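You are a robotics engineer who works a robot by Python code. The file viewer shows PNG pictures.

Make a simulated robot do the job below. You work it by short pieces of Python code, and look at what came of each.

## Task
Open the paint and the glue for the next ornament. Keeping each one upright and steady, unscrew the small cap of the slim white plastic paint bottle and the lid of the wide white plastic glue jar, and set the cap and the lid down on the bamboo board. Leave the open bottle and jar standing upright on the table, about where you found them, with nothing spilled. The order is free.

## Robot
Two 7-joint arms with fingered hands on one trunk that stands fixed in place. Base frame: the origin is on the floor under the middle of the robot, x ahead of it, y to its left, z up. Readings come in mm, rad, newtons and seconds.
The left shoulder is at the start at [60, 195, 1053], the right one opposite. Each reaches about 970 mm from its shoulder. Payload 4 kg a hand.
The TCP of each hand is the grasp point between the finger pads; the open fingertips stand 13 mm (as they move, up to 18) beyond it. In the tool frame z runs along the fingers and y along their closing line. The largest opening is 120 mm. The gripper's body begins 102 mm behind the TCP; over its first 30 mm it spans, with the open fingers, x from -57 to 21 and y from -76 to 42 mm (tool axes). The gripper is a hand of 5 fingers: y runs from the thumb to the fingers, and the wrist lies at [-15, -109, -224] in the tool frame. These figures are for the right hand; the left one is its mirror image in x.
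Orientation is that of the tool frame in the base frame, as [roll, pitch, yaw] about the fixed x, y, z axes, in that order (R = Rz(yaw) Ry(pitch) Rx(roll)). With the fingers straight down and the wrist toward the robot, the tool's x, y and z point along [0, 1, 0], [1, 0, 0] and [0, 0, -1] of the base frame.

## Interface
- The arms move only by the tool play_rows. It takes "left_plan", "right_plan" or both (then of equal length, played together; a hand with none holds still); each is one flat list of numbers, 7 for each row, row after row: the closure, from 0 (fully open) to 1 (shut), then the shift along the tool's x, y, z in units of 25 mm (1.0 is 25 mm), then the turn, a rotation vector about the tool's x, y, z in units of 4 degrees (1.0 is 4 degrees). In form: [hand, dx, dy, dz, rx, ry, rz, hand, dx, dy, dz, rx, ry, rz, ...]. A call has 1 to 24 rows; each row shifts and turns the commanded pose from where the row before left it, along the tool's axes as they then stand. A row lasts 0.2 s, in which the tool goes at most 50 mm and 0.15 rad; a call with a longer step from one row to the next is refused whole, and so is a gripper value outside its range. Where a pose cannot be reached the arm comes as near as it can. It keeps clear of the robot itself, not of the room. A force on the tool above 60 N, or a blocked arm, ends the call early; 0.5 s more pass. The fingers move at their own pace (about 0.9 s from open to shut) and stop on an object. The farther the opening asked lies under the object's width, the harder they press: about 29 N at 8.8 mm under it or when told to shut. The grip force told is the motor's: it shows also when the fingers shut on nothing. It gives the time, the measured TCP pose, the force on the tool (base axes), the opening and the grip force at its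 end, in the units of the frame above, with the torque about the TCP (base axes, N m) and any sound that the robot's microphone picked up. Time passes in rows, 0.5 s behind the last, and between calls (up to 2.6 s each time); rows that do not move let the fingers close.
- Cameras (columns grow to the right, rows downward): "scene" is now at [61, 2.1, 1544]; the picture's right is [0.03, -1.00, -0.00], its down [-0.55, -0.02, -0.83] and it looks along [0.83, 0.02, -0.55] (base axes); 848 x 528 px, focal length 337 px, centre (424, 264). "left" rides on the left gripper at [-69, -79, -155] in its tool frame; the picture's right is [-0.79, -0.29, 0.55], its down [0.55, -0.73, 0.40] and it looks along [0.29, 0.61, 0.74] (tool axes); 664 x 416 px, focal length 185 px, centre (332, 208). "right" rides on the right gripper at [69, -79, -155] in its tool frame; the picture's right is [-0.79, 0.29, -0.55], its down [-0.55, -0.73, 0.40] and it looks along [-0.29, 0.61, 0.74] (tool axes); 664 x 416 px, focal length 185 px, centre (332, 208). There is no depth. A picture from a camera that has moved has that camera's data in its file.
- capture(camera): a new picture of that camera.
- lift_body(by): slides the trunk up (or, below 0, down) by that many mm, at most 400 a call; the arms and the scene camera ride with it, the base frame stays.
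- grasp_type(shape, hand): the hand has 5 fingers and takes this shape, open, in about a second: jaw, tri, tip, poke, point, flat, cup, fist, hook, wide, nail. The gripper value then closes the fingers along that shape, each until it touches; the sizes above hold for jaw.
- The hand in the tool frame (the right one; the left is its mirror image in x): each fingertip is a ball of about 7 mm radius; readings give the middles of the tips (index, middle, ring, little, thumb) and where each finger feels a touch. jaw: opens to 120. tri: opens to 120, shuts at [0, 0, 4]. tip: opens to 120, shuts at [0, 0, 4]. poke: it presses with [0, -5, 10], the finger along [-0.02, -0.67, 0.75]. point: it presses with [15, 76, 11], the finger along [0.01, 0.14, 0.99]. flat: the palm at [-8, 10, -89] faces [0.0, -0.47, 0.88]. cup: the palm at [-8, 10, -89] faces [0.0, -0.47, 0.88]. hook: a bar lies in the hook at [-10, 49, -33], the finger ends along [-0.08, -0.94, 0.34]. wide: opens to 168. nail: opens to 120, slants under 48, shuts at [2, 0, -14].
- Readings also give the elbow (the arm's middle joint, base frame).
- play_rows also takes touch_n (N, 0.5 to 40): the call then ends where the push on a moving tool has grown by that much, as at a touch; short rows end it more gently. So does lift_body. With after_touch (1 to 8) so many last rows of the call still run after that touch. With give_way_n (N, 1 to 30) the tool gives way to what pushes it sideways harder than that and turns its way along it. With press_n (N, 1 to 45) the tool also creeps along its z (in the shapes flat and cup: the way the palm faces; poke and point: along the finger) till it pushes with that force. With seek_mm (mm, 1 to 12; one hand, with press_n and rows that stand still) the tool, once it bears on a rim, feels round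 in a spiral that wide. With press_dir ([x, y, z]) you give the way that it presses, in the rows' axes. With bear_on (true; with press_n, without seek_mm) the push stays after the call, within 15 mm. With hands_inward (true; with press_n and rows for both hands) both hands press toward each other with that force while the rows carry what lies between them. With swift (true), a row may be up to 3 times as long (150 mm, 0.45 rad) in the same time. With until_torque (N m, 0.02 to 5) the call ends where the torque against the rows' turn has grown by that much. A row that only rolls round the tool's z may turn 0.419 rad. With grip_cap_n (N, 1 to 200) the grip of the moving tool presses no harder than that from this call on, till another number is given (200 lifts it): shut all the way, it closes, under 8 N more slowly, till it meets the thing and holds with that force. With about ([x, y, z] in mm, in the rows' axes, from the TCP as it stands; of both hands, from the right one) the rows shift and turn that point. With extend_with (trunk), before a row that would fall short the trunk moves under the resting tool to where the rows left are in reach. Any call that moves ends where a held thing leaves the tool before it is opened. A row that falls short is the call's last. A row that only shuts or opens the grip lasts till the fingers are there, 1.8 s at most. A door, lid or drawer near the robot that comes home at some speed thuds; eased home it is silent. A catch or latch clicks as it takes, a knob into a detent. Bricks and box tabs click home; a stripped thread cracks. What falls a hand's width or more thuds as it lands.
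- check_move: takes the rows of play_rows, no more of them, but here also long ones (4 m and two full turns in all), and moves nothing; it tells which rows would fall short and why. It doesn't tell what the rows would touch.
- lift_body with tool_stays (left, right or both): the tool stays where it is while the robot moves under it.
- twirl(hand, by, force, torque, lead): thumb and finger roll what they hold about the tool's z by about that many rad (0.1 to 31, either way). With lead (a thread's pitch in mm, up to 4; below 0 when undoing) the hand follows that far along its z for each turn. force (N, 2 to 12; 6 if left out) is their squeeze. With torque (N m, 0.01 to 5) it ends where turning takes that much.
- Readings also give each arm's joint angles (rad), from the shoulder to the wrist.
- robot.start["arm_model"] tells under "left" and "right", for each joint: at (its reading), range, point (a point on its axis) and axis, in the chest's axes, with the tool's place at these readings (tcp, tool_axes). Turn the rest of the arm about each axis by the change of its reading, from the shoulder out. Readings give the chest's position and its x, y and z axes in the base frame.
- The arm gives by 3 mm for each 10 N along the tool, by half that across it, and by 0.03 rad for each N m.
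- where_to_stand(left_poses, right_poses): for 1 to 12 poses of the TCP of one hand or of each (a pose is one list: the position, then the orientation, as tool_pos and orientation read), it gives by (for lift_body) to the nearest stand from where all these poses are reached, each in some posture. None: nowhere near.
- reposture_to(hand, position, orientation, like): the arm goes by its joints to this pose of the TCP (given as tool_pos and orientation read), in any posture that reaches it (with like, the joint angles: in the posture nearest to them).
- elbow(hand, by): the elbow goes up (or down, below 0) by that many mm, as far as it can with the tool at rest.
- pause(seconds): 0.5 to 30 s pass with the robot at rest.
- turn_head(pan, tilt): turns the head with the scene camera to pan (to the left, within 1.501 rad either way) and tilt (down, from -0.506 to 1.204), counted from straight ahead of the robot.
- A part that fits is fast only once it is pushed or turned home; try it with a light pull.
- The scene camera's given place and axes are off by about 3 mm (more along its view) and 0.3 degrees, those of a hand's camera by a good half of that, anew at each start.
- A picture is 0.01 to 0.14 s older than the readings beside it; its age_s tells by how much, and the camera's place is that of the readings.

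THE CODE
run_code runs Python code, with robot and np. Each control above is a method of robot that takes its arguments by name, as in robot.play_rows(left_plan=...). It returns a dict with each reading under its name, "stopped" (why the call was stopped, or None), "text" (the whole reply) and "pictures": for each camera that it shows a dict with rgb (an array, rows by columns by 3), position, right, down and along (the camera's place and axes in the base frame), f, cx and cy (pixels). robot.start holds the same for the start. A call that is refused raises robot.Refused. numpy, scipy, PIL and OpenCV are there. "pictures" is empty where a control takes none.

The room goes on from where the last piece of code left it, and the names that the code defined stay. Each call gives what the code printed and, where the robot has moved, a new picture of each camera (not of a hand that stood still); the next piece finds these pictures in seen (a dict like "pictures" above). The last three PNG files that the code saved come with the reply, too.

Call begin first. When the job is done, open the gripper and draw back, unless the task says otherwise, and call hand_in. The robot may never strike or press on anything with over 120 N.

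Request:
begin()

```text
The code runs in /workdir/runs/start0.
t: 0.0
left_tool_pos: [603.4, 180.0, 1092.6]
left_orientation: [-3.141, 0.0, 1.57]
left_ft_force: [-0.1, -0.1, 0.9]
left_wrist_torque: [-0.03, 0.0, -0.01]
left_grip_width: 119.9
left_grip_force: 0.1
left_shape: jaw
left_fingertips: [[-5.5, 67.0, 4.6], [11.5, 67.0, 4.7], [28.0, 67.8, 0.6], [42.7, 68.3, -18.1], [-0.1, -67.2, 2.5]]
left_joint angles: [-0.307, 0.147, -0.003, 1.922, -0.805, 0.658, 0.735]
left_elbow: [143.5, 288.1, 1383.5]
right_tool_pos: [522.3, -356.2, 1020.7]
right_orientation: [-3.14, 0.001, 1.571]
right_ft_force: [-0.2, 0.3, 0.5]
right_wrist_torque: [0.01, 0.03, -0.02]
right_grip_width: 119.6
right_grip_force: 0.1
right_shape: jaw
right_fingertips: [[5.9, 66.7, 4.4], [-11.2, 66.5, 5.6], [-27.4, 67.8, -0.2], [-43.2, 69.3, -18.1], [0.4, -66.5, 1.6]]
right_joint angles: [0.246, -0.051, 0.122, 2.131, -0.504, 0.407, 0.157]
right_elbow: [79.0, -316.9, 1382.6]
trunk travel left (down, up): [-475.0, 115.0]
chest position: [1.9, -0.5, 1053.5]
chest axes: [[1.0, 0.0, -0.0014], [0.0, 1.0, 0.0003], [0.0014, -0.0003, 1.0]]
head pan, tilt: [0.03, 0.585]
at 0 s; pictures: scene, right, left
```

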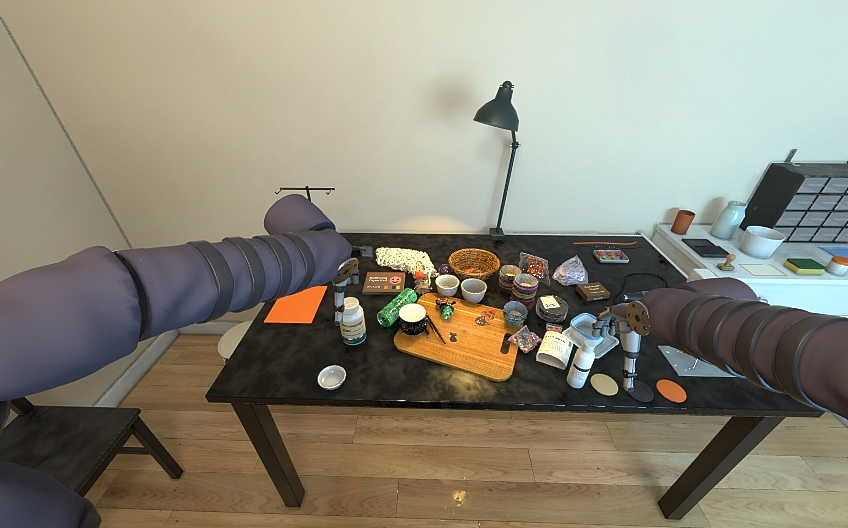

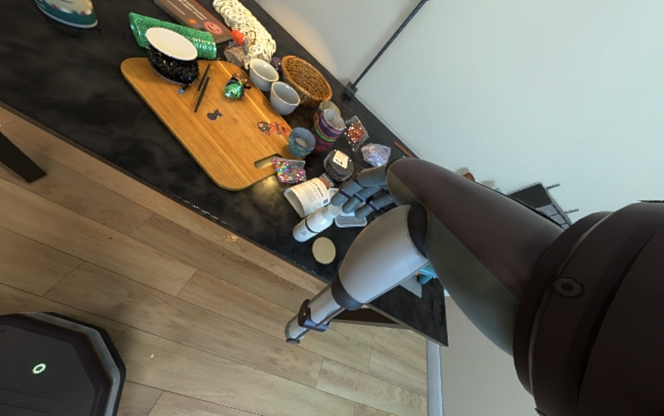

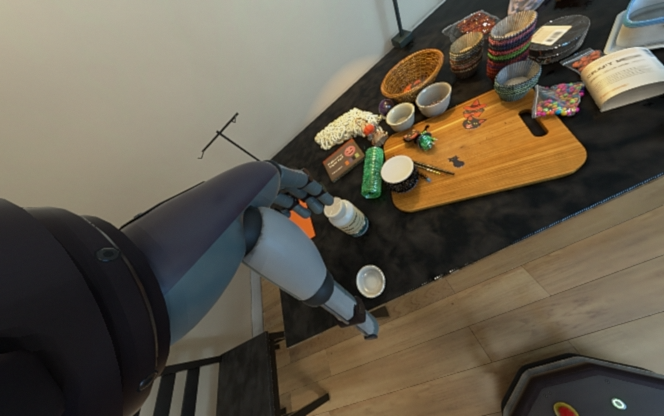

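```python
from PIL import Image
import json
print(robot.start.keys())
print(robot.start['text'])
print(robot.start['arm_model'])
P=robot.start['pictures']
for k,v in P.items():
    print(k,{a:b for a,b in v.items() if a!='rgb'})
def crop(p,box,s,name):
    im=Image.fromarray(p['rgb']).crop(box); im=im.resize((int(im.width*s),int(im.height*s)),Image.LANCZOS); im.save(name)
crop(P['scene'],(290,230,490,410),5,'a.png')
crop(P['scene'],(470,230,700,420),5,'b.png')
```

```text
dict_keys(['stopped', 'text', 't', 'left_tool_pos', 'left_orientation', 'left_ft_force', 'left_wrist_torque', 'left_grip_width', 'left_grip_force', 'left_shape', 'left_fingertips', 'left_joint angles', 'left_elbow', 'right_tool_pos', 'right_orientation', 'right_ft_force', 'right_wrist_torque', 'right_grip_width', 'right_grip_force', 'right_shape', 'right_fingertips', 'right_joint angles', 'right_elbow', 'trunk travel left (down, up)', 'chest position', 'chest axes', 'head pan, tilt', 'pictures', 'arm_model'])
t: 0.0
left_tool_pos: [603.4, 180.0, 1092.6]
left_orientation: [-3.141, 0.0, 1.57]
left_ft_force: [-0.1, -0.1, 0.9]
left_wrist_torque: [-0.03, 0.0, -0.01]
left_grip_width: 119.9
left_grip_force: 0.1
left_shape: jaw
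left_fingertips: [[-5.5, 67.0, 4.6], [11.5, 67.0, 4.7], [28.0, 67.8, 0.6], [42.7, 68.3, -18.1], [-0.1, -67.2, 2.5]]
left_joint angles: [-0.307, 0.147, -0.003, 1.922, -0.805, 0.658, 0.735]
left_elbow: [143.5, 288.1, 1383.5]
right_tool_pos: [522.3, -356.2, 1020.7]
right_orientation: [-3.14, 0.001, 1.571]
right_ft_force: [-0.2, 0.3, 0.5]
right_wrist_torque: [0.01, 0.03, -0.02]
right_grip_width: 119.6
right_grip_force: 0.1
right_shape: jaw
right_fingertips: [[5.9, 66.7, 4.4], [-11.2, 66.5, 5.6], [-27.4, 67.8, -0.2], [-43.2, 69.3, -18.1], [0.4, -66.5, 1.6]]
right_joint angles: [0.246, -0.051, 0.122, 2.131, -0.504, 0.407, 0.157]
right_elbow: [79.0, -316.9, 1382.6]
trunk travel left (down, up): [-475.0, 115.0]
chest position: [1.9, -0.5, 1053.5]
chest axes: [[1.0, 0.0, -0.0014], [0.0, 1.0, 0.0003], [0.0014, -0.0003, 1.0]]
head pan, tilt: [0.03, 0.585]
{'left': {'at': [-0.30788, 0.14696, -0.00332, 1.92126, -0.8039, 0.65781, 0.73496], 'range': [[-2.25147, 2.25147], [-1.46608, 2.05949], [-2.56563, 2.56563], [0.03491, 2.56563], [-2.86234, 2.86234], [-2.00713, 2.00713], [-3.00197, 3.00197]], 'point': [[58.8, 137.9, -155.8], [58.5, 195.0, 0.3], [73.1, 226.5, 100.1], [142.8, 287.5, 331.8], [254.8, 247.3, 324.4], [491.3, 196.6, 264.8], [533.6, 196.5, 209.0]], 'axis': [[-0.0013, 0.3432, 0.9393], [0.3035, 0.8951, -0.3267], [-0.1382, -0.2979, -0.9446], [0.3003, 0.8962, -0.3265], [-0.839, 0.411, 0.3566], [0.5352, 0.742, 0.4038], [-0.6036, 0.0015, 0.7973]], 'slides': [False, False, False, False, False, False, False], 'tcp': [600.4, 181.2, 41.4], 'tool_axes': [[0.0007, 1.0, -0.0014], [1.0, -0.0007, 0.0022], [0.0022, -0.0014, -1.0]]}, 'right': {'at': [0.24592, -0.05044, 0.1213, 2.13192, -0.5044, 0.40719, 0.15743], 'range': [[-2.25147, 2.25147], [-1.46608, 2.05949], [-2.56563, 2.56563], [0.03491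, 2.56563], [-2.86234, 2.86234], [-2.00713, 2.00713], [-3.00197, 3.00197]], 'point': [[58.8, -137.4, -155.7], [58.5, -194.3, 0.4], [53.2, -229.2, 100.0], [78.2, -315.8, 332.7], [194.4, -321.9, 306.7], [410.8, -370.9, 193.4], [453.1, -370.8, 137.6]], 'axis': [[0.0013, 0.3426, -0.9395], [0.243, 0.9112, 0.3326], [-0.0502, -0.3306, 0.9424], [0.1239, 0.9343, 0.3344], [0.8658, 0.0628, -0.4965], [-0.1258, 0.9876, -0.0944], [0.6033, 0.0006, -0.7976]], 'slides': [False, False, False, False, False, False, False], 'tcp': [519.8, -355.8, -30.1], 'tool_axes': [[-0.0008, 1.0, 0.0001], [1.0, 0.0008, 0.0018], [0.0018, 0.0002, -1.0]]}}
scene {'position': array([  61. ,    2.1, 1544. ]), 'right': array([ 2.900e-02, -9.996e-01, -4.000e-04]), 'down': array([-0.5536, -0.0158, -0.8326]), 'along': array([ 0.8323,  0.0244, -0.5538]), 'f': 336.9, 'cx': 424.0, 'cy': 264.0, 'age_s': 0.02}
right {'position': array([ 443.2, -288.2, 1175.9]), 'right': array([ 0.293 , -0.7839,  0.5474]), 'down': array([-0.7349, -0.5509, -0.3954]), 'along': array([ 0.6116, -0.2865, -0.7375]), 'f': 185.1, 'cx': 332.0, 'cy': 208.0, 'age_s': 0.034}
left {'position': array([ 524.5,  110.7, 1247.8]), 'right': array([-0.2917, -0.7858, -0.5453]), 'down': array([-0.7354,  0.5488, -0.3975]), 'along': array([ 0.6116,  0.2851, -0.738 ]), 'f': 185.1, 'cx': 332.0, 'cy': 208.0, 'age_s': 0.027}
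at 0 s; pictures: a.png, b.png
```

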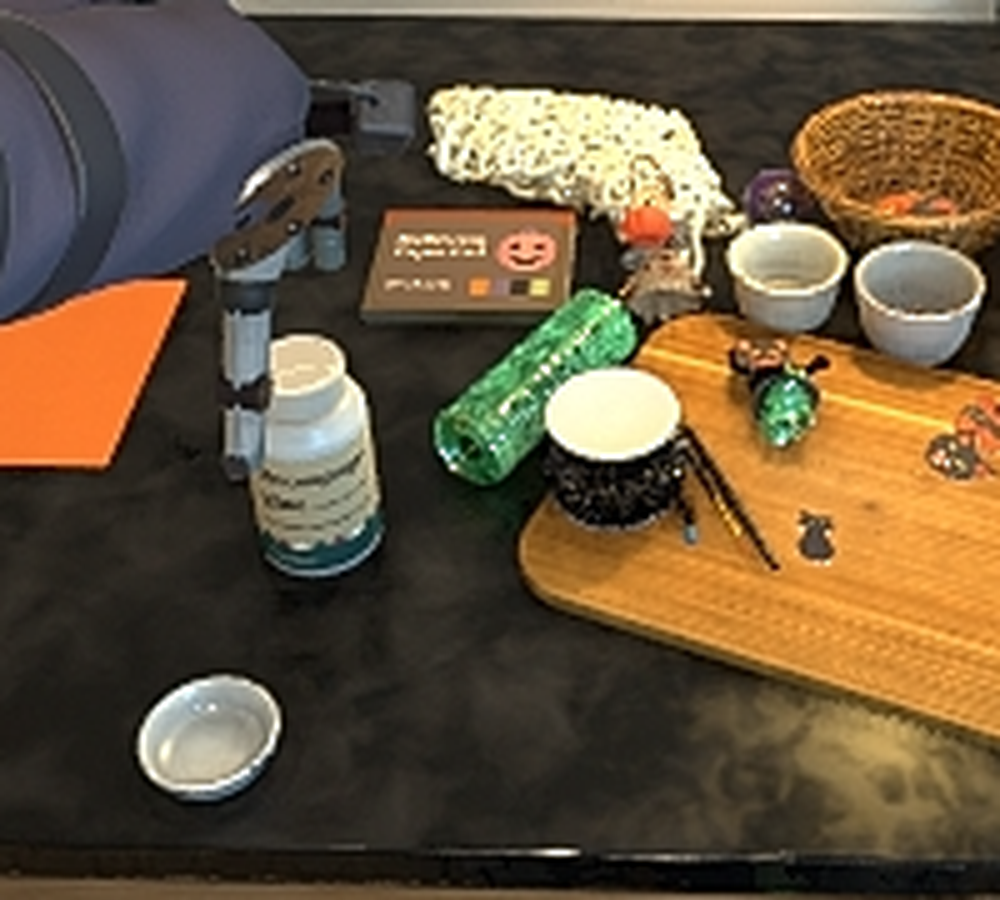

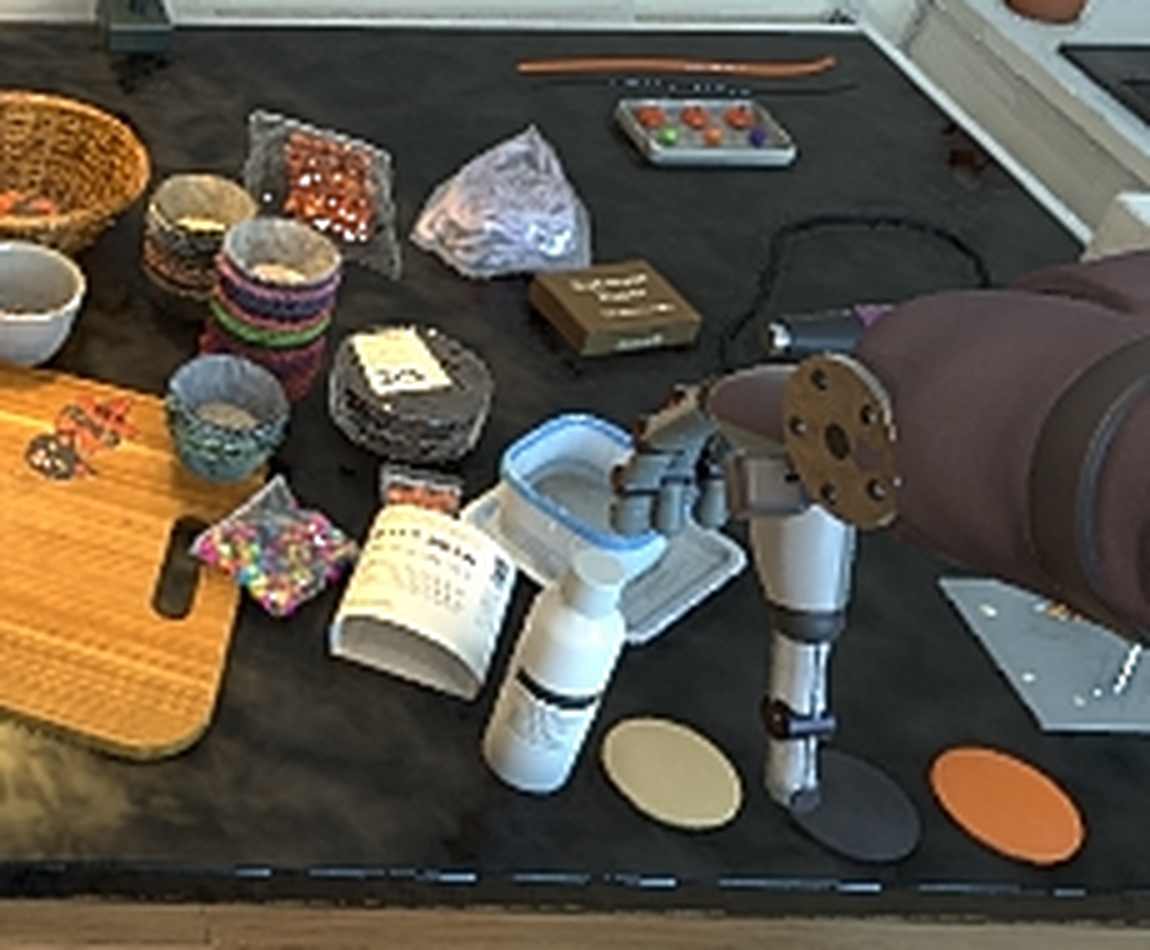

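```python
from scipy.spatial.transform import Rotation as Rot
def ray(p,u,v):
    d=np.array(p['along'])+np.array(p['right'])*(u-p['cx'])/p['f']+np.array(p['down'])*(v-p['cy'])/p['f']
    return np.array(p['position'],float),d/np.linalg.norm(d)
def tri(*obs):
    A=np.zeros((3,3));b=np.zeros(3);rs=[]
    for p,u,v in obs:
        o,d=ray(p,u,v);M=np.eye(3)-np.outer(d,d);A+=M;b+=M@o;rs.append((o,M))
    x=np.linalg.solve(A,b)
    return x.round(1),[round(float(np.linalg.norm(M@(x-o))),1) for o,M in rs]
def onz(p,u,v,z):
    o,d=ray(p,u,v);return (o+d*(z-o[2])/d[2]).round(1)
def proj(p,X):
    d=np.array(X,float)-p['position'];z=d@p['along']
    return np.array([p['cx']+p['f']*(d@p['right'])/z,p['cy']+p['f']*(d@p['down'])/z])
from PIL import ImageDraw
def crop(p,box,s,name,grid=10,pts=(),lines=()):
    im=Image.fromarray(p['rgb']).crop(box); im=im.resize((int(im.width*s),int(im.height*s)),Image.BICUBIC)
    d=ImageDraw.Draw(im)
    if grid:
        for u in range((box[0]//grid+1)*grid,box[2],grid):
            x=(u-box[0])*s; d.line([x,0,x,8],fill=(255,255,0)); d.text((x+1,9),str(u),fill=(255,255,0))
        for v in range((box[1]//grid+1)*grid,box[3],grid):
            y=(v-box[1])*s; d.line([0,y,8,y],fill=(255,255,0)); d.text((10,y-5),str(v),fill=(255,255,0))
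    for X in pts:
        u,v=proj(p,X); x=(u-box[0])*s;y=(v-box[1])*s
        d.ellipse([x-2,y-2,x+2,y+2],fill=(255,0,0))
    for L in lines:
        q=[tuple((proj(p,X)-np.array(box[:2]))*s) for X in L]
        d.line(q,fill=(255,0,0),width=1)
    im.save(name)
crop(P['left'],(300,130,480,310),6,'a.png')
crop(P['right'],(190,90,370,280),6,'b.png')
```

```text
at 0 s; pictures: a.png, b.png
```

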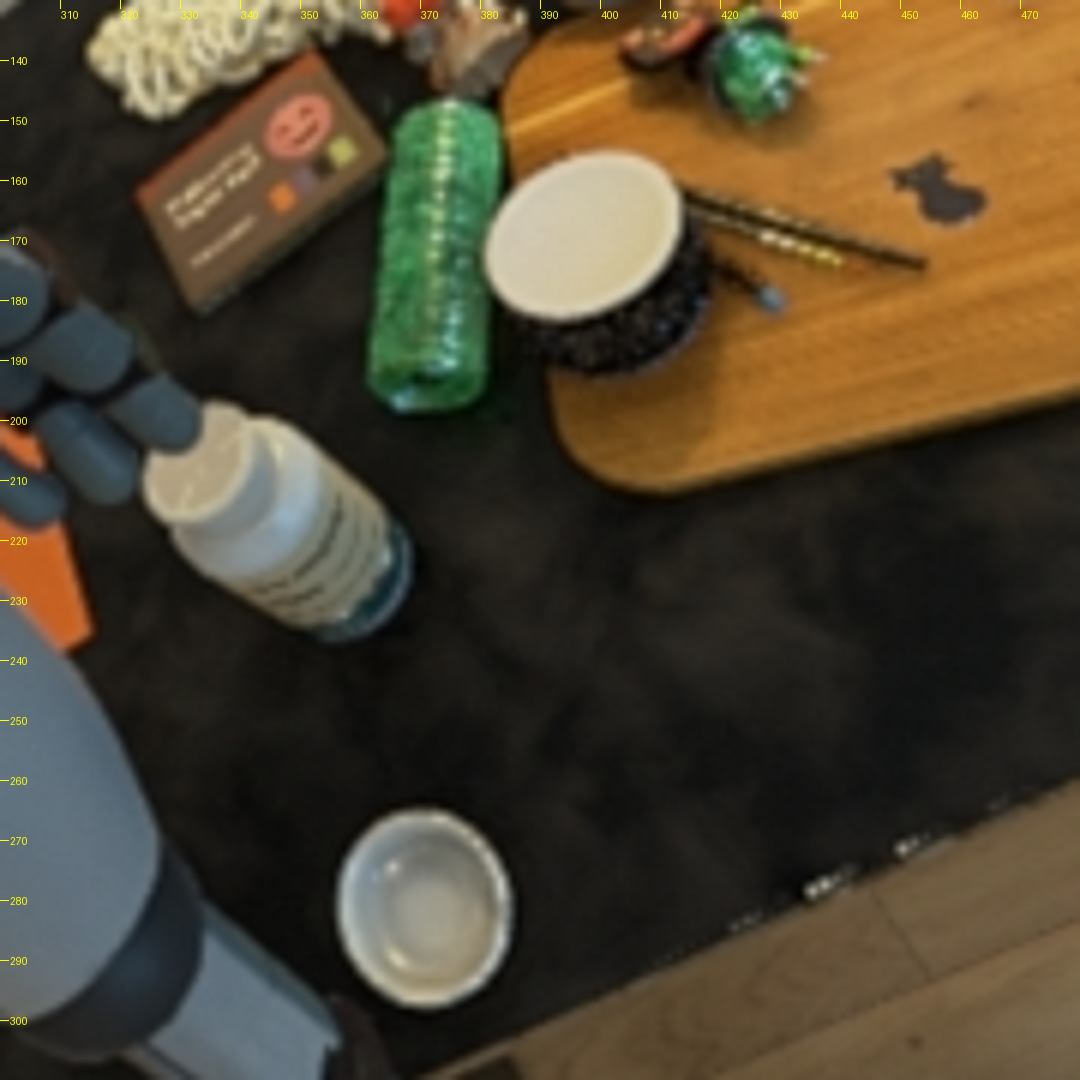

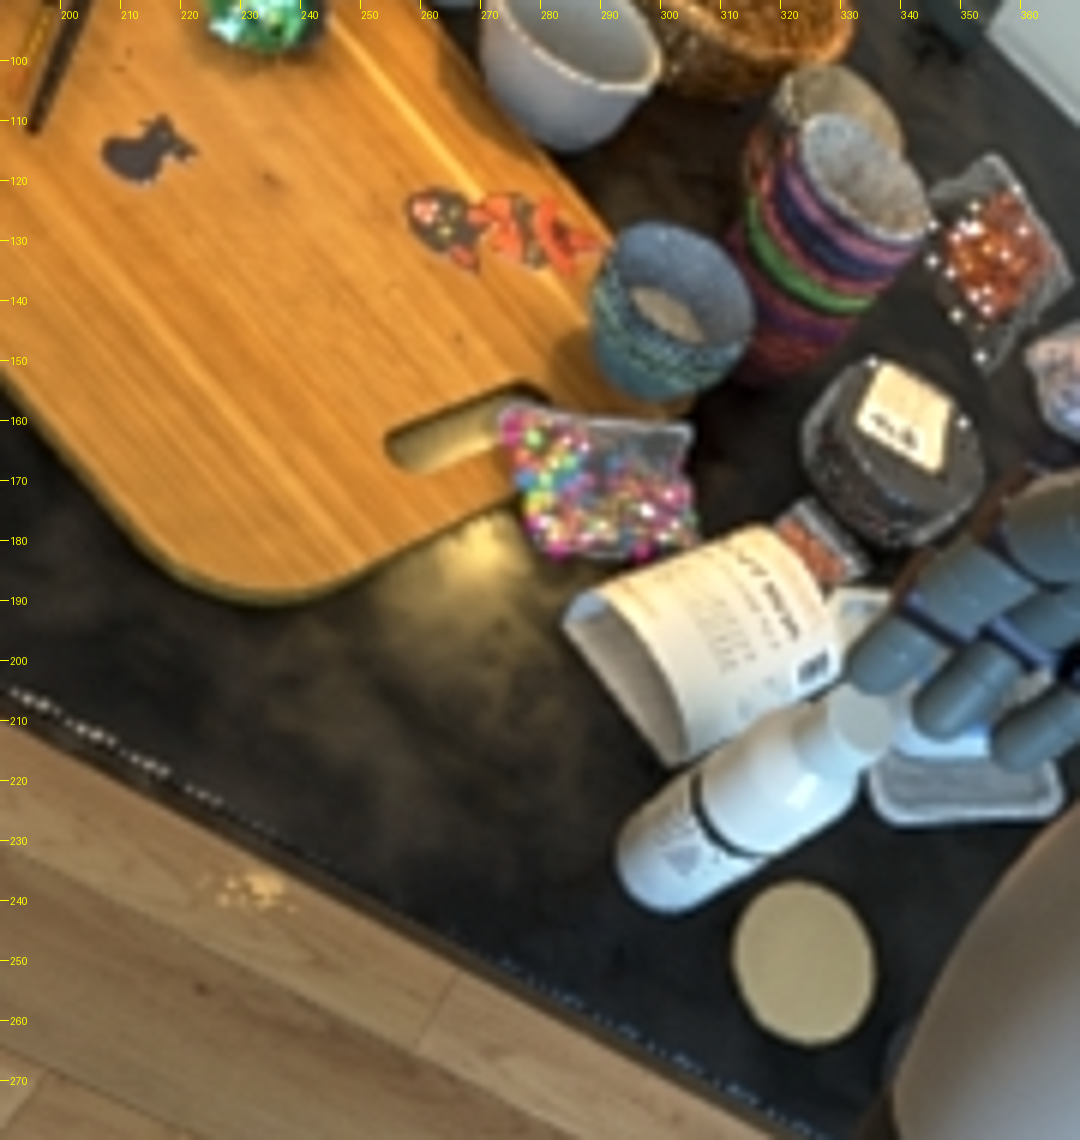

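```python
S,L,R=P['scene'],P['left'],P['right']
print('jar lid',tri((S,290+305/5,230+364/5),(L,300+197/6,130+462/6)))
print('cap',tri((S,470+598/5,230+570/5),(R,190+860/6,90+720/6)))
print('felt disc',tri((S,470+672/5,230+772/5),(R,190+804/6,90+962/6)))
print('cat',tri((S,290+817/5,230+540/5),(L,300+945/6,130+195/6),(R,190+143/6,90+153/6)))
print('ramekin',tri((S,290+210/5,230+732/5),(L,300+425/6,130+908/6)))
print('ribbon',tri((S,290+613/5,230+413/5),(L,300+585/6,130+234/6)))
```

```text
jar lid (array([804.2, 236.4, 911.1]), [1.2, 1.2])
cap (array([ 663.7, -395.7,  909. ]), [1.2, 1.2])
felt disc (array([ 645.5, -464.1,  777.5]), [1.4, 1.4])
cat (array([801.7, -67.4, 776.4]), [1.9, 0.5, 2.1])
ramekin (array([642.6, 266.2, 787.6]), [1.5, 1.5])
ribbon (array([837.2,  59.7, 848.2]), [0.3, 0.3])
at 0 s; pictures: none, as the robot has not moved
```

```python
print('stand top',tri((S,307,188),(L,218,133)))
st=dict(robot.start)
def upd(r):
    for k,v in r.items():
        if k not in('pictures',): st[k]=v
    return r
def pose(h):
    return np.array(st[h+'_tool_pos'],float),Rot.from_euler('xyz',st[h+'_orientation']).as_matrix()
def eul(Rm): return Rot.from_matrix(Rm).as_euler('xyz').tolist()
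G={'left':0.0,'right':0.0}
def mkrows(p0,R0,p1,R1,g,step=30,ang=0.1,n=None):
    p0=np.array(p0,float);p1=np.array(p1,float)
    rv=Rot.from_matrix(R0.T@R1).as_rotvec()
    if n is None: n=max(1,int(np.ceil(max(np.linalg.norm(p1-p0)/step,np.linalg.norm(rv)/ang))))
    rows=[];Rc=R0.copy();dR=Rot.from_rotvec(rv/n).as_matrix()
    for i in range(n):
        d=Rc.T@((p1-p0)/n)
        rows.append([g,*(d/25),*(np.degrees(rv/n)/4)])
        Rc=Rc@dR
    return rows
def flat(rows): return [float(x) for r in rows for x in r]
def show(h):
    p,Rm=pose(h)
    print(h,'pos',p,'rpy',st[h+'_orientation'],'F',st[h+'_ft_force'],'T',st[h+'_wrist_torque'],'w',st[h+'_grip_width'],'gf',st[h+'_grip_force'],'q',st[h+'_joint angles'],'elb',st[h+'_elbow'])
def play(h,rows,**kw):
    for i in range(0,len(rows),24):
        r=upd(robot.play_rows(**{h+'_plan':flat(rows[i:i+24])},**kw))
        G[h]=rows[min(i+23,len(rows)-1)][0]
        if r['stopped']:
            print('STOPPED',r['stopped']);break
    return r
def go(h,p=None,Rm=None,g=None,step=30,ang=0.1,**kw):
    p0,R0=pose(h)
    if p is None:p=p0
    if Rm is None:Rm=R0
    if g is None:g=G[h]
    r=play(h,mkrows(p0,R0,p,Rm,g,step,ang),**kw)
    show(h);return r
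def Rdown(yaw):
    # fingers down, tool y (thumb->fingers) along base yaw (deg)
    a=np.radians(yaw);y=np.array([np.cos(a),np.sin(a),0]);z=np.array([0,0,-1.]);return np.column_stack([np.cross(y,z),y,z])
def Rside(h,yaw,pitch=0):
    a=np.radians(yaw);b=np.radians(pitch)
    z=np.array([np.cos(a)*np.cos(b),np.sin(a)*np.cos(b),-np.sin(b)])
    y=np.array([np.sin(a),-np.cos(a),0])*(1 if h=='right' else -1)
    return np.column_stack([np.cross(y,z),y,z])
print(Rdown(0),Rside('right',0),Rside('left',0))
r=go('left',[770,300,985],Rdown(0));print(r['text']); L1=robot.capture(camera='left')['pictures']['left']
r=go('right',[640,-460,985],Rdown(0)); R1=robot.capture(camera='right')['pictures']['right']
```

```text
stand top (array([1234.3,  466.9, 1090.7]), [0.1, 0.1])
[[-0.  1.  0.]
 [ 1.  0.  0.]
 [ 0.  0. -1.]] [[ 0.  0.  1.]
 [ 0. -1.  0.]
 [ 1.  0. -0.]] [[ 0. -0.  1.]
 [-0.  1.  0.]
 [-1. -0. -0.]]
left pos [768.5 303.4 985.1] rpy [-3.14, 0.0, 1.57] F [0.4, 0.0, 0.1] T [-0.01, -0.01, 0.02] w 119.9 gf 0.1 q [0.063, 0.648, 0.082, 1.316, -0.604, 0.579, 0.276] elb [306.0, 295.2, 1291.6]
t: 2.9
left_tool_pos: [768.5, 303.4, 985.1]
left_orientation: [-3.14, 0.0, 1.57]
left_ft_force: [0.4, 0.0, 0.1]
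left_wrist_torque: [-0.01, -0.01, 0.02]
left_grip_width: 119.9
left_grip_force: 0.1
left_shape: jaw
left_fingertips: [[-5.5, 67.0, 4.6], [11.5, 67.0, 4.7], [28.0, 67.8, 0.6], [42.7, 68.3, -18.1], [-0.1, -67.2, 2.5]]
left_joint angles: [0.063, 0.648, 0.082, 1.316, -0.604, 0.579, 0.276]
left_elbow: [306.0, 295.2, 1291.6]
right_tool_pos: [522.3, -356.4, 1020.8]
right_orientation: [-3.14, -0.001, 1.571]
right_ft_force: [-0.4, 0.3, 0.0]
right_wrist_torque: [0.0, 0.01, 0.02]
right_grip_width: 119.6
right_grip_force: 0.0
right_shape: jaw
right_fingertips: [[5.9, 66.7, 4.4], [-11.2, 66.5, 5.6], [-27.4, 67.8, -0.2], [-43.2, 69.3, -18.1], [0.4, -66.5, 1.6]]
right_joint angles: [0.246, -0.052, 0.12, 2.131, -0.501, 0.408, 0.154]
right_elbow: [79.0, -316.9, 1382.6]
left joints allow a turn about the tool's z of: [1.047, -1.571]
trunk travel left (down, up): [-475.0, 115.0]
chest position: [2.4, -0.3, 1053.5]
chest axes: [[1.0, 0.0, -0.0019], [0.0, 1.0, 0.0001], [0.0019, -0.0001, 1.0]]
head pan, tilt: [0.03, 0.585]
right pos [ 639.8 -459.4  985.4] rpy [-3.138, -0.001, 1.573] F [0.7, -0.6, 0.2] T [-0.02, 0.01, 0.03] w 119.7 gf 0.0 q [0.407, 0.354, 0.141, 1.573, -0.281, 0.515, -0.216] elb [205.2, -358.4, 1333.8]
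at 5 s; pictures: scene, right, left
```

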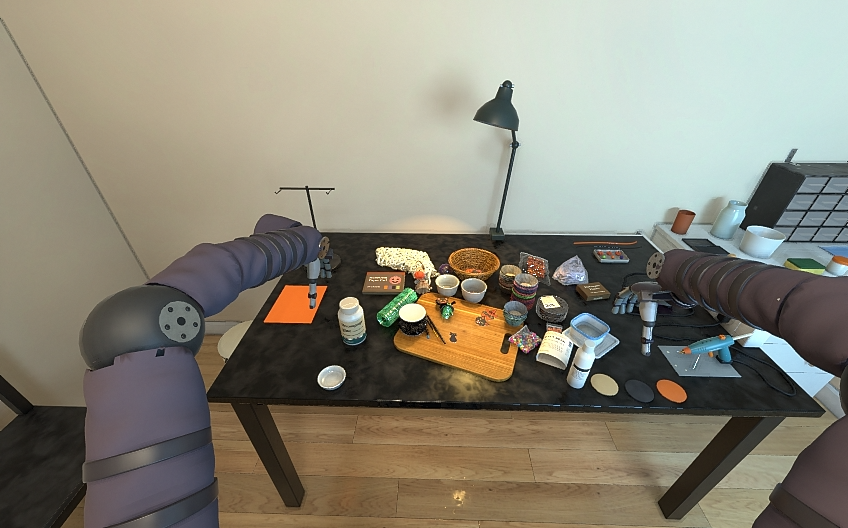

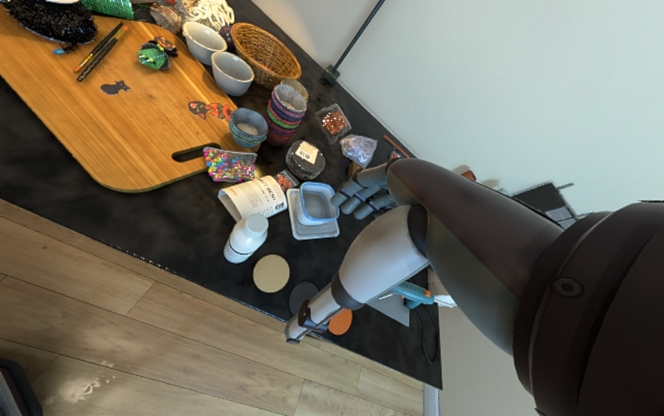

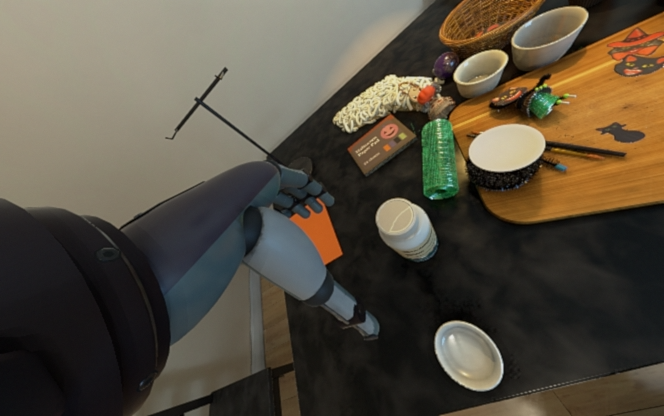

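```python
S1=seen['scene'];L1=seen['left'];R1=seen['right']
crop(L1,(360,180,460,280),9,'a.png')
crop(R1,(205,195,305,300),9,'b.png')
a=Image.new('RGB',(1400,900))
crop(S1,(330,290,380,354),14,'t1.png');crop(S1,(558,334,608,398),14,'t2.png')
a.paste(Image.open('t1.png'),(0,0));a.paste(Image.open('t2.png'),(700,0));a.save('c.png')
```

```text
at 5 s; pictures: t1.png, t2.png, c.png
```

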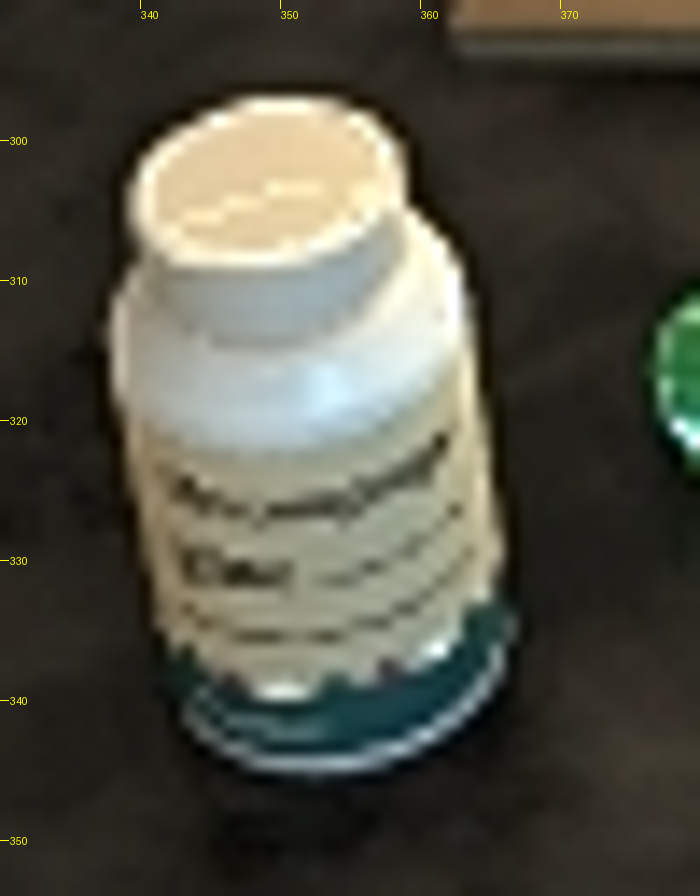

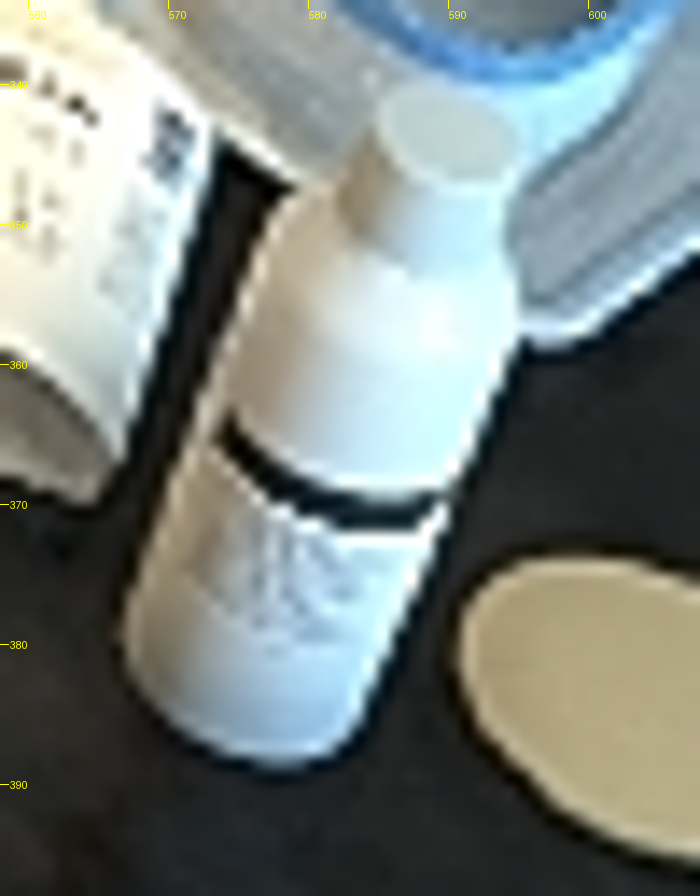

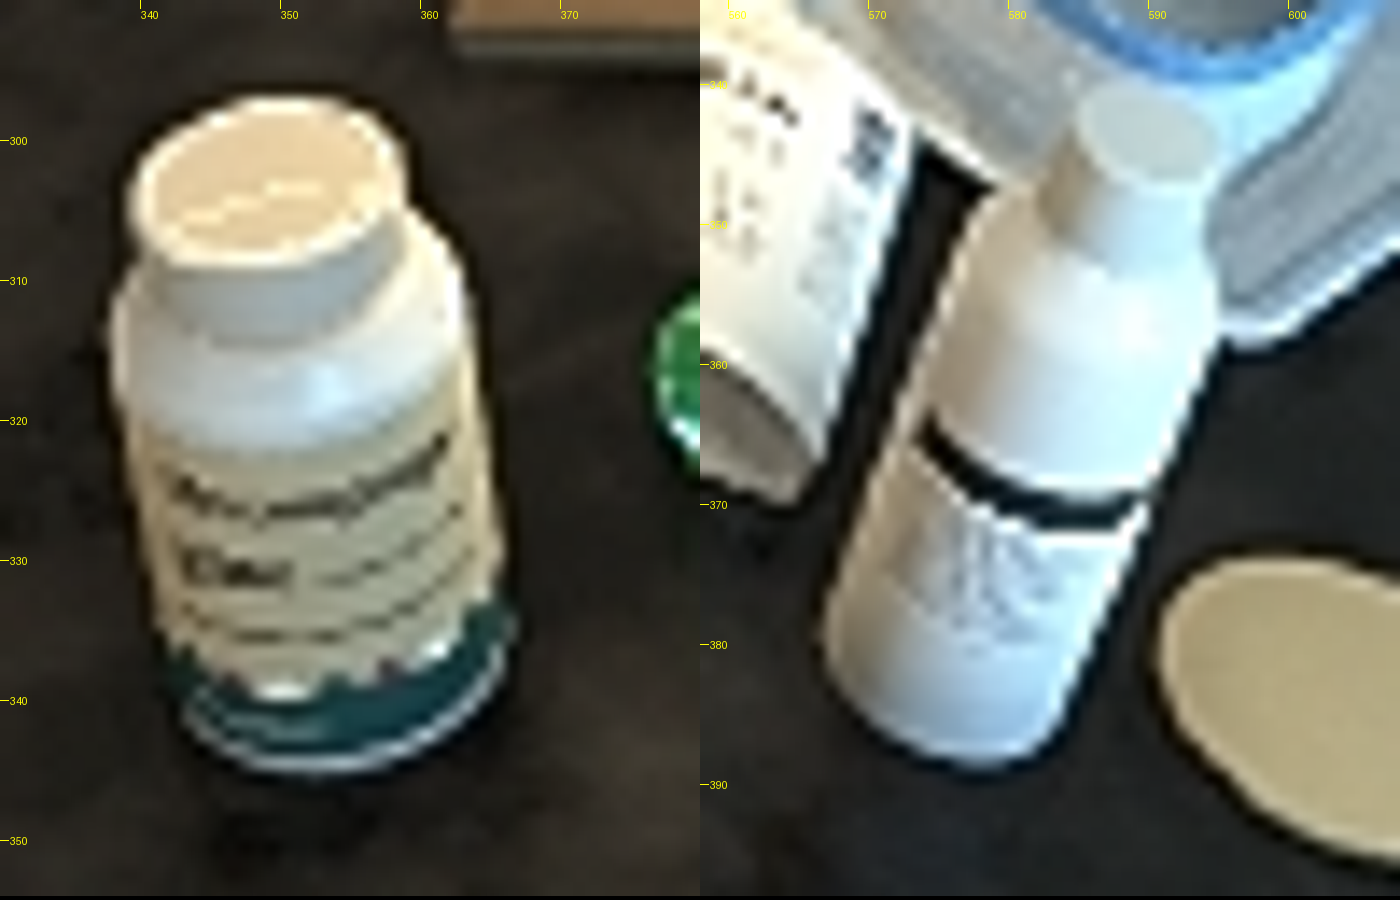

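View /workdir/runs/start0/a.png

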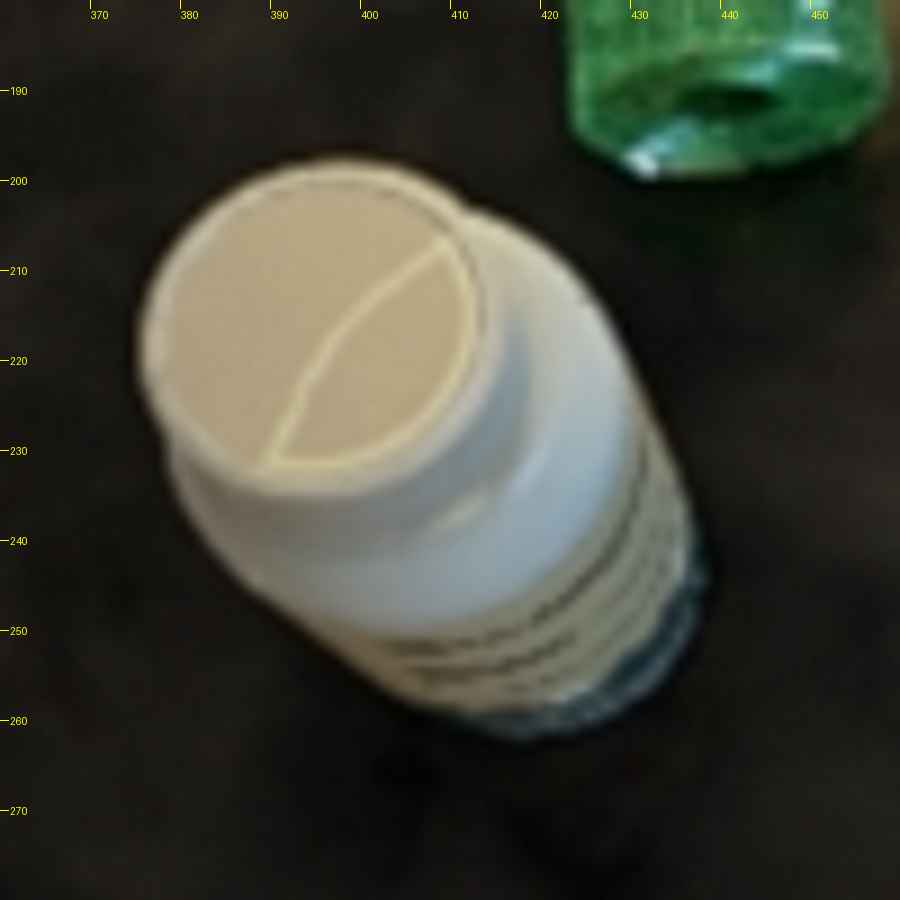

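View /workdir/runs/start0/b.png

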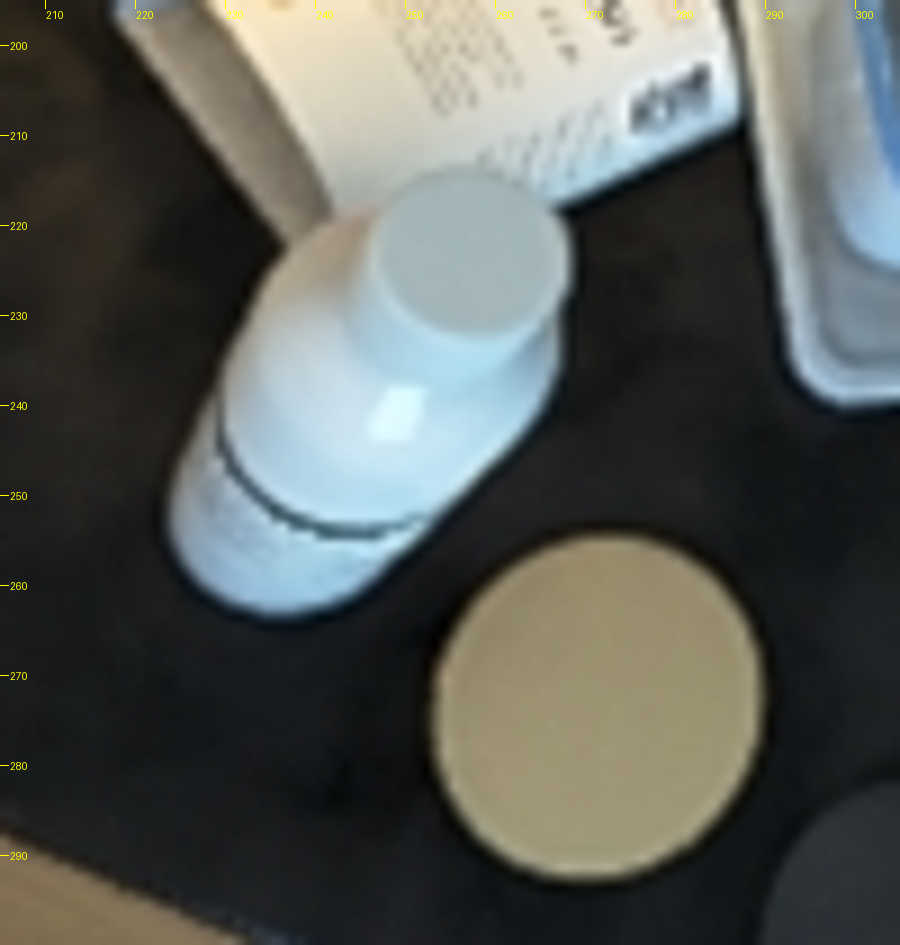

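```python
print('lid',tri((S1,330+269/14,290+182/14),(L1,360+322/9,180+327/9),(L,300+197/6,130+462/6)))
print('lid',tri((S1,330+269/14,290+182/14),(L1,360+322/9,180+327/9)))
print('cap',tri((S1,558+447/14,334+131/14),(R1,205+470/9,195+254/9),(R,190+860/6,90+720/6)))
print('cap',tri((S1,558+447/14,334+131/14),(R1,205+470/9,195+254/9)))
print('disc',tri((S,470+672/5,230+772/5),(R,190+804/6,90+962/6),(R1,205+598/9,195+707/9)))
print('disc',tri((S,470+672/5,230+772/5),(R1,205+598/9,195+707/9)))
print('cat',tri((S,290+817/5,230+540/5),(L,300+945/6,130+195/6),(R,190+143/6,90+153/6),(L1,625,135),(R1,114,88)))
def circ(x,y,z,r,n=48): return [np.array([x+r*np.cos(a),y+r*np.sin(a),z]) for a in np.linspace(0,2*np.pi,n)]
def cropim(p,box,s,**kw):
    crop(p,box,s,'/tmp/_t.png',**kw);return Image.open('/tmp/_t.png').copy()
def side(ims,name):
    a=Image.new('RGB',(sum(i.width for i in ims),max(i.height for i in ims)));x=0
    for i in ims:a.paste(i,(x,0));x+=i.width
    a.save(name)
jx,jy=804,237
jl=[circ(jx,jy,911,26),circ(jx,jy,891,26),circ(jx,jy,872,35),circ(jx,jy,768,35)]
side([cropim(S1,(330,290,380,354),12,lines=jl),cropim(L1,(365,185,450,275),8,lines=jl)],'a.png')
bx,by=664,-396
bl=[circ(bx,by,909,13),circ(bx,by,890,13),circ(bx,by,868,24),circ(bx,by,768,24)]
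side([cropim(S1,(558,334,608,398),12,lines=bl),cropim(R1,(210,200,290,280),9,lines=bl)],'b.png')
```

```text
lid (array([809.9, 241.1, 904.8]), [1.1, 0.2, 0.9])
lid (array([809.1, 241.4, 905.9]), [0.5, 0.5])
cap (array([ 660.4, -393.7,  914.1]), [1.8, 0.1, 1.9])
cap (array([ 660.7, -393.2,  915.3]), [0.9, 0.9])
disc (array([ 650.8, -468.4,  769.3]), [1.5, 1.9, 0.5])
disc (array([ 651.6, -468. ,  769.7]), [0.6, 0.6])
cat (array([802.4, -67.2, 775.5]), [1.9, 1.0, 2.0, 1.1, 0.7])
at 5 s; pictures: a.png, _t.png, b.png
```

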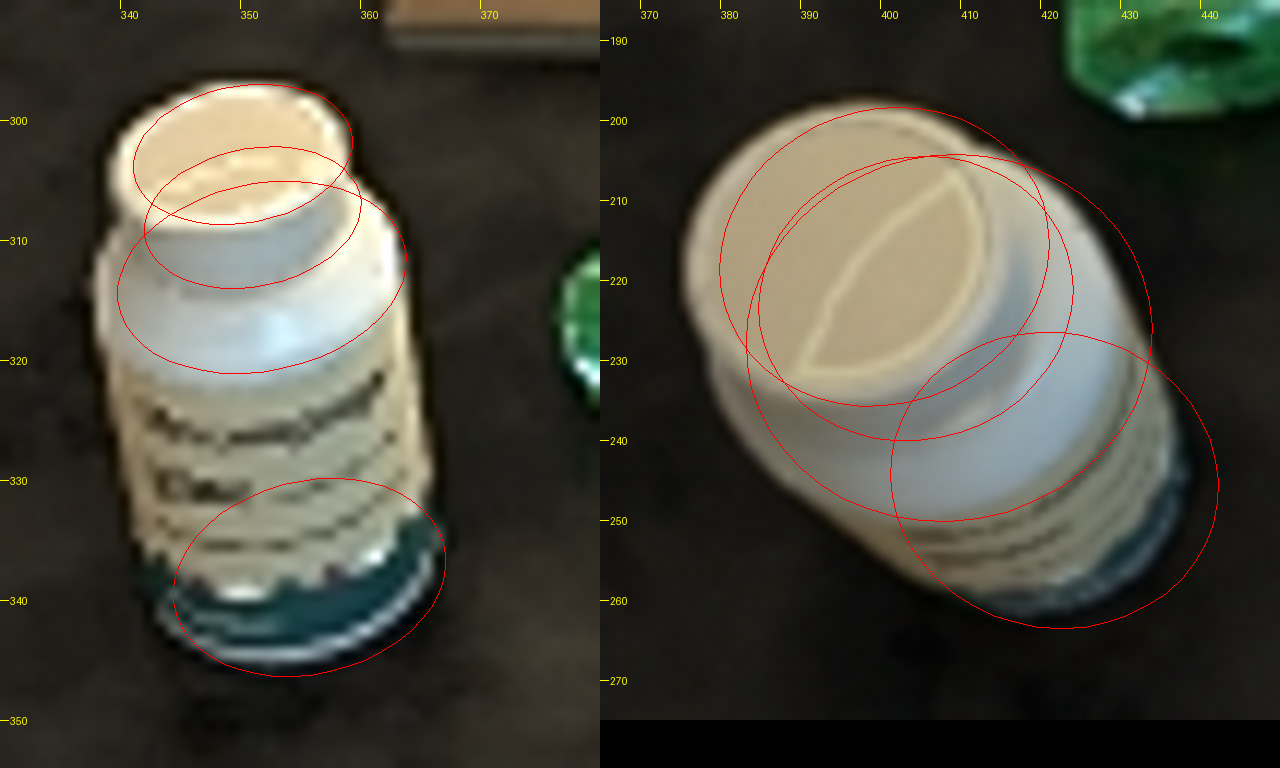

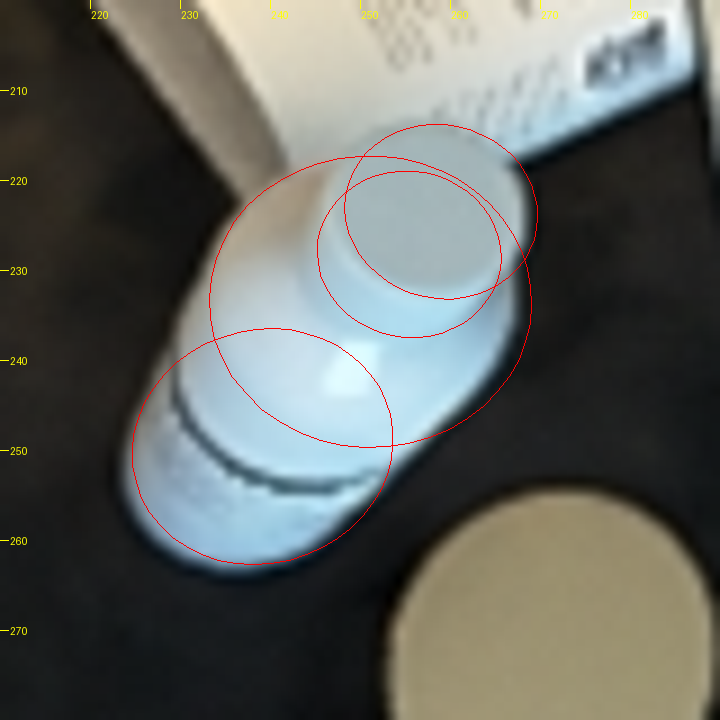

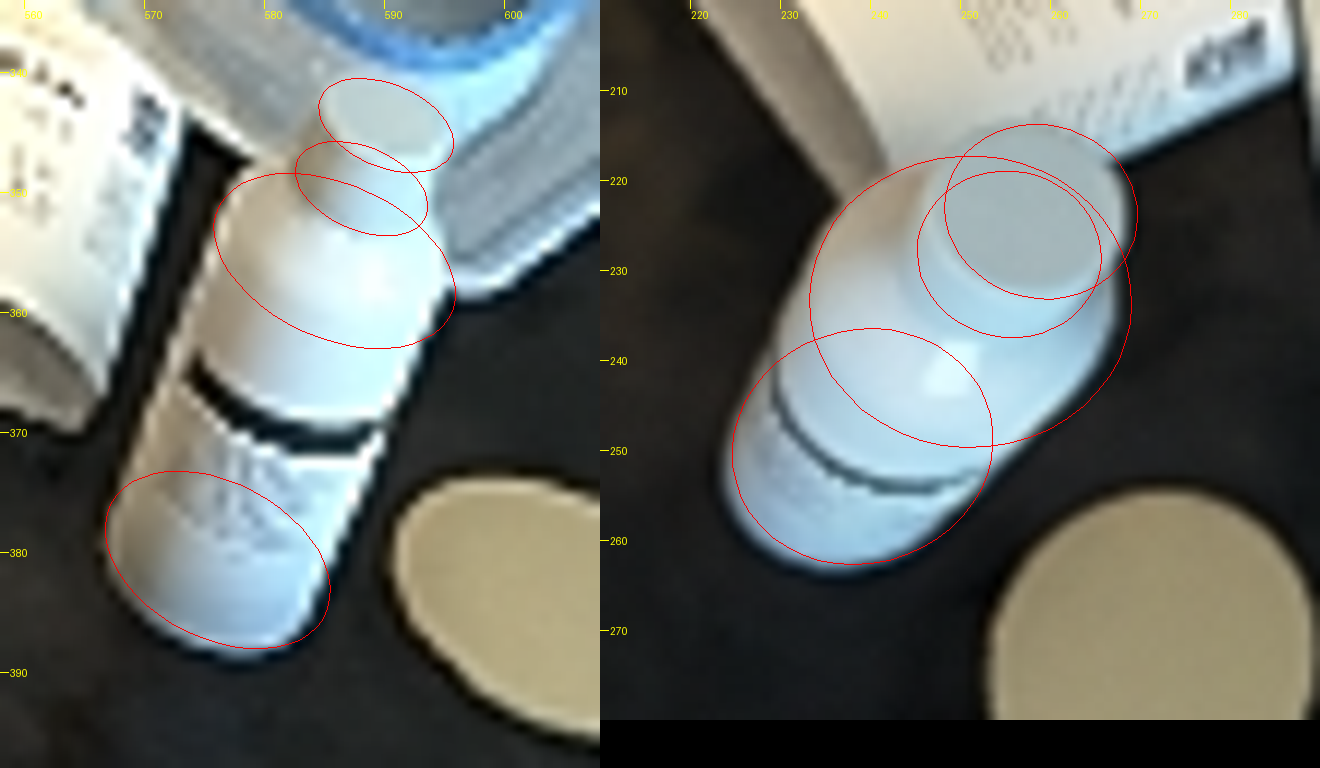

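```python
import cv2
def ortho(p,z,xr=(540,1040),yr=(-560,400),s=1.4):
    xs=np.arange(xr[1],xr[0],-1/s);ys=np.arange(yr[1],yr[0],-1/s)
    Y,X=np.meshgrid(ys,xs);D=np.stack([X,Y,np.full_like(X,z)],-1)-p['position']
    zz=D@p['along'];u=p['cx']+p['f']*(D@p['right'])/zz-0.5;v=p['cy']+p['f']*(D@p['down'])/zz-0.5
    im=Image.fromarray(cv2.remap(p['rgb'],u.astype('f4'),v.astype('f4'),cv2.INTER_CUBIC));d=ImageDraw.Draw(im)
    for x in range(int(np.ceil(xr[0]/50))*50,xr[1],50):
        yy=(xr[1]-x)*s;d.line([0,yy,im.width,yy],fill=(90,90,0));d.text((2,yy),str(x),fill=(255,255,0))
    for y in range(int(np.ceil(yr[0]/50))*50,yr[1],50):
        xx=(yr[1]-y)*s;d.line([xx,0,xx,im.height],fill=(90,90,0));d.text((xx+2,2),str(y),fill=(255,255,0))
    return im
ortho(S1,767).save('a.png')
side([ortho(L1,767,(560,1000),(0,400),1.7),ortho(R1,767,(560,1000),(-560,-160),1.7)],'b.png')
print('green end',tri((S,290+470/5,230+445/5),(L1,360+730/9,180+98/9)))
print('pouch corners',tri((S,470+333/5,230+650/5),(R1,218,197)),tri((S,470+475/5,230+695/5),(R,190+672/6,90+765/6)))
J=np.array([809.5,241.3]);B=np.array([660.7,-393.4])
for h,C,z,yaws in(('right',J,840,(15,30,45,60)),('left',B,845,(-30,-45,-60,-75))):
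    for yw in yaws:
        for pt in (0,15):
            try:
                r=robot.where_to_stand(**{h+'_poses':[[*C,z,*eul(Rside(h,yw,pt))]]});print(h,yw,pt,r['text'][:200])
            except Exception as e: print(h,yw,pt,e)
```

```text
green end (array([861.3, 154.3, 796.6]), [0.1, 0.1])
pouch corners (array([ 732.2, -307.3,  766.1]), [1.4, 1.4]) (array([ 695.2, -376.4,  773.7]), [2.0, 2.0])
solution.py:74: UserWarning: Gimbal lock detected. Setting third angle to zero since it is not possible to uniquely determine all angles.
right 15 0 by: None
right 15 15 by: None
right 30 0 by: -200.0
right 30 15 by: -100.0
right 45 0 by: -200.0
right 45 15 by: -100.0
right 60 0 by: -200.0
right 60 15 by: -100.0
left -30 0 by: -200.0
left -30 15 by: -100.0
left -45 0 by: -200.0
left -45 15 by: -100.0
left -60 0 by: -200.0
left -60 15 by: -100.0
left -75 0 by: -200.0
left -75 15 by: -100.0
at 5 s; pictures: scene, a.png, b.png
```

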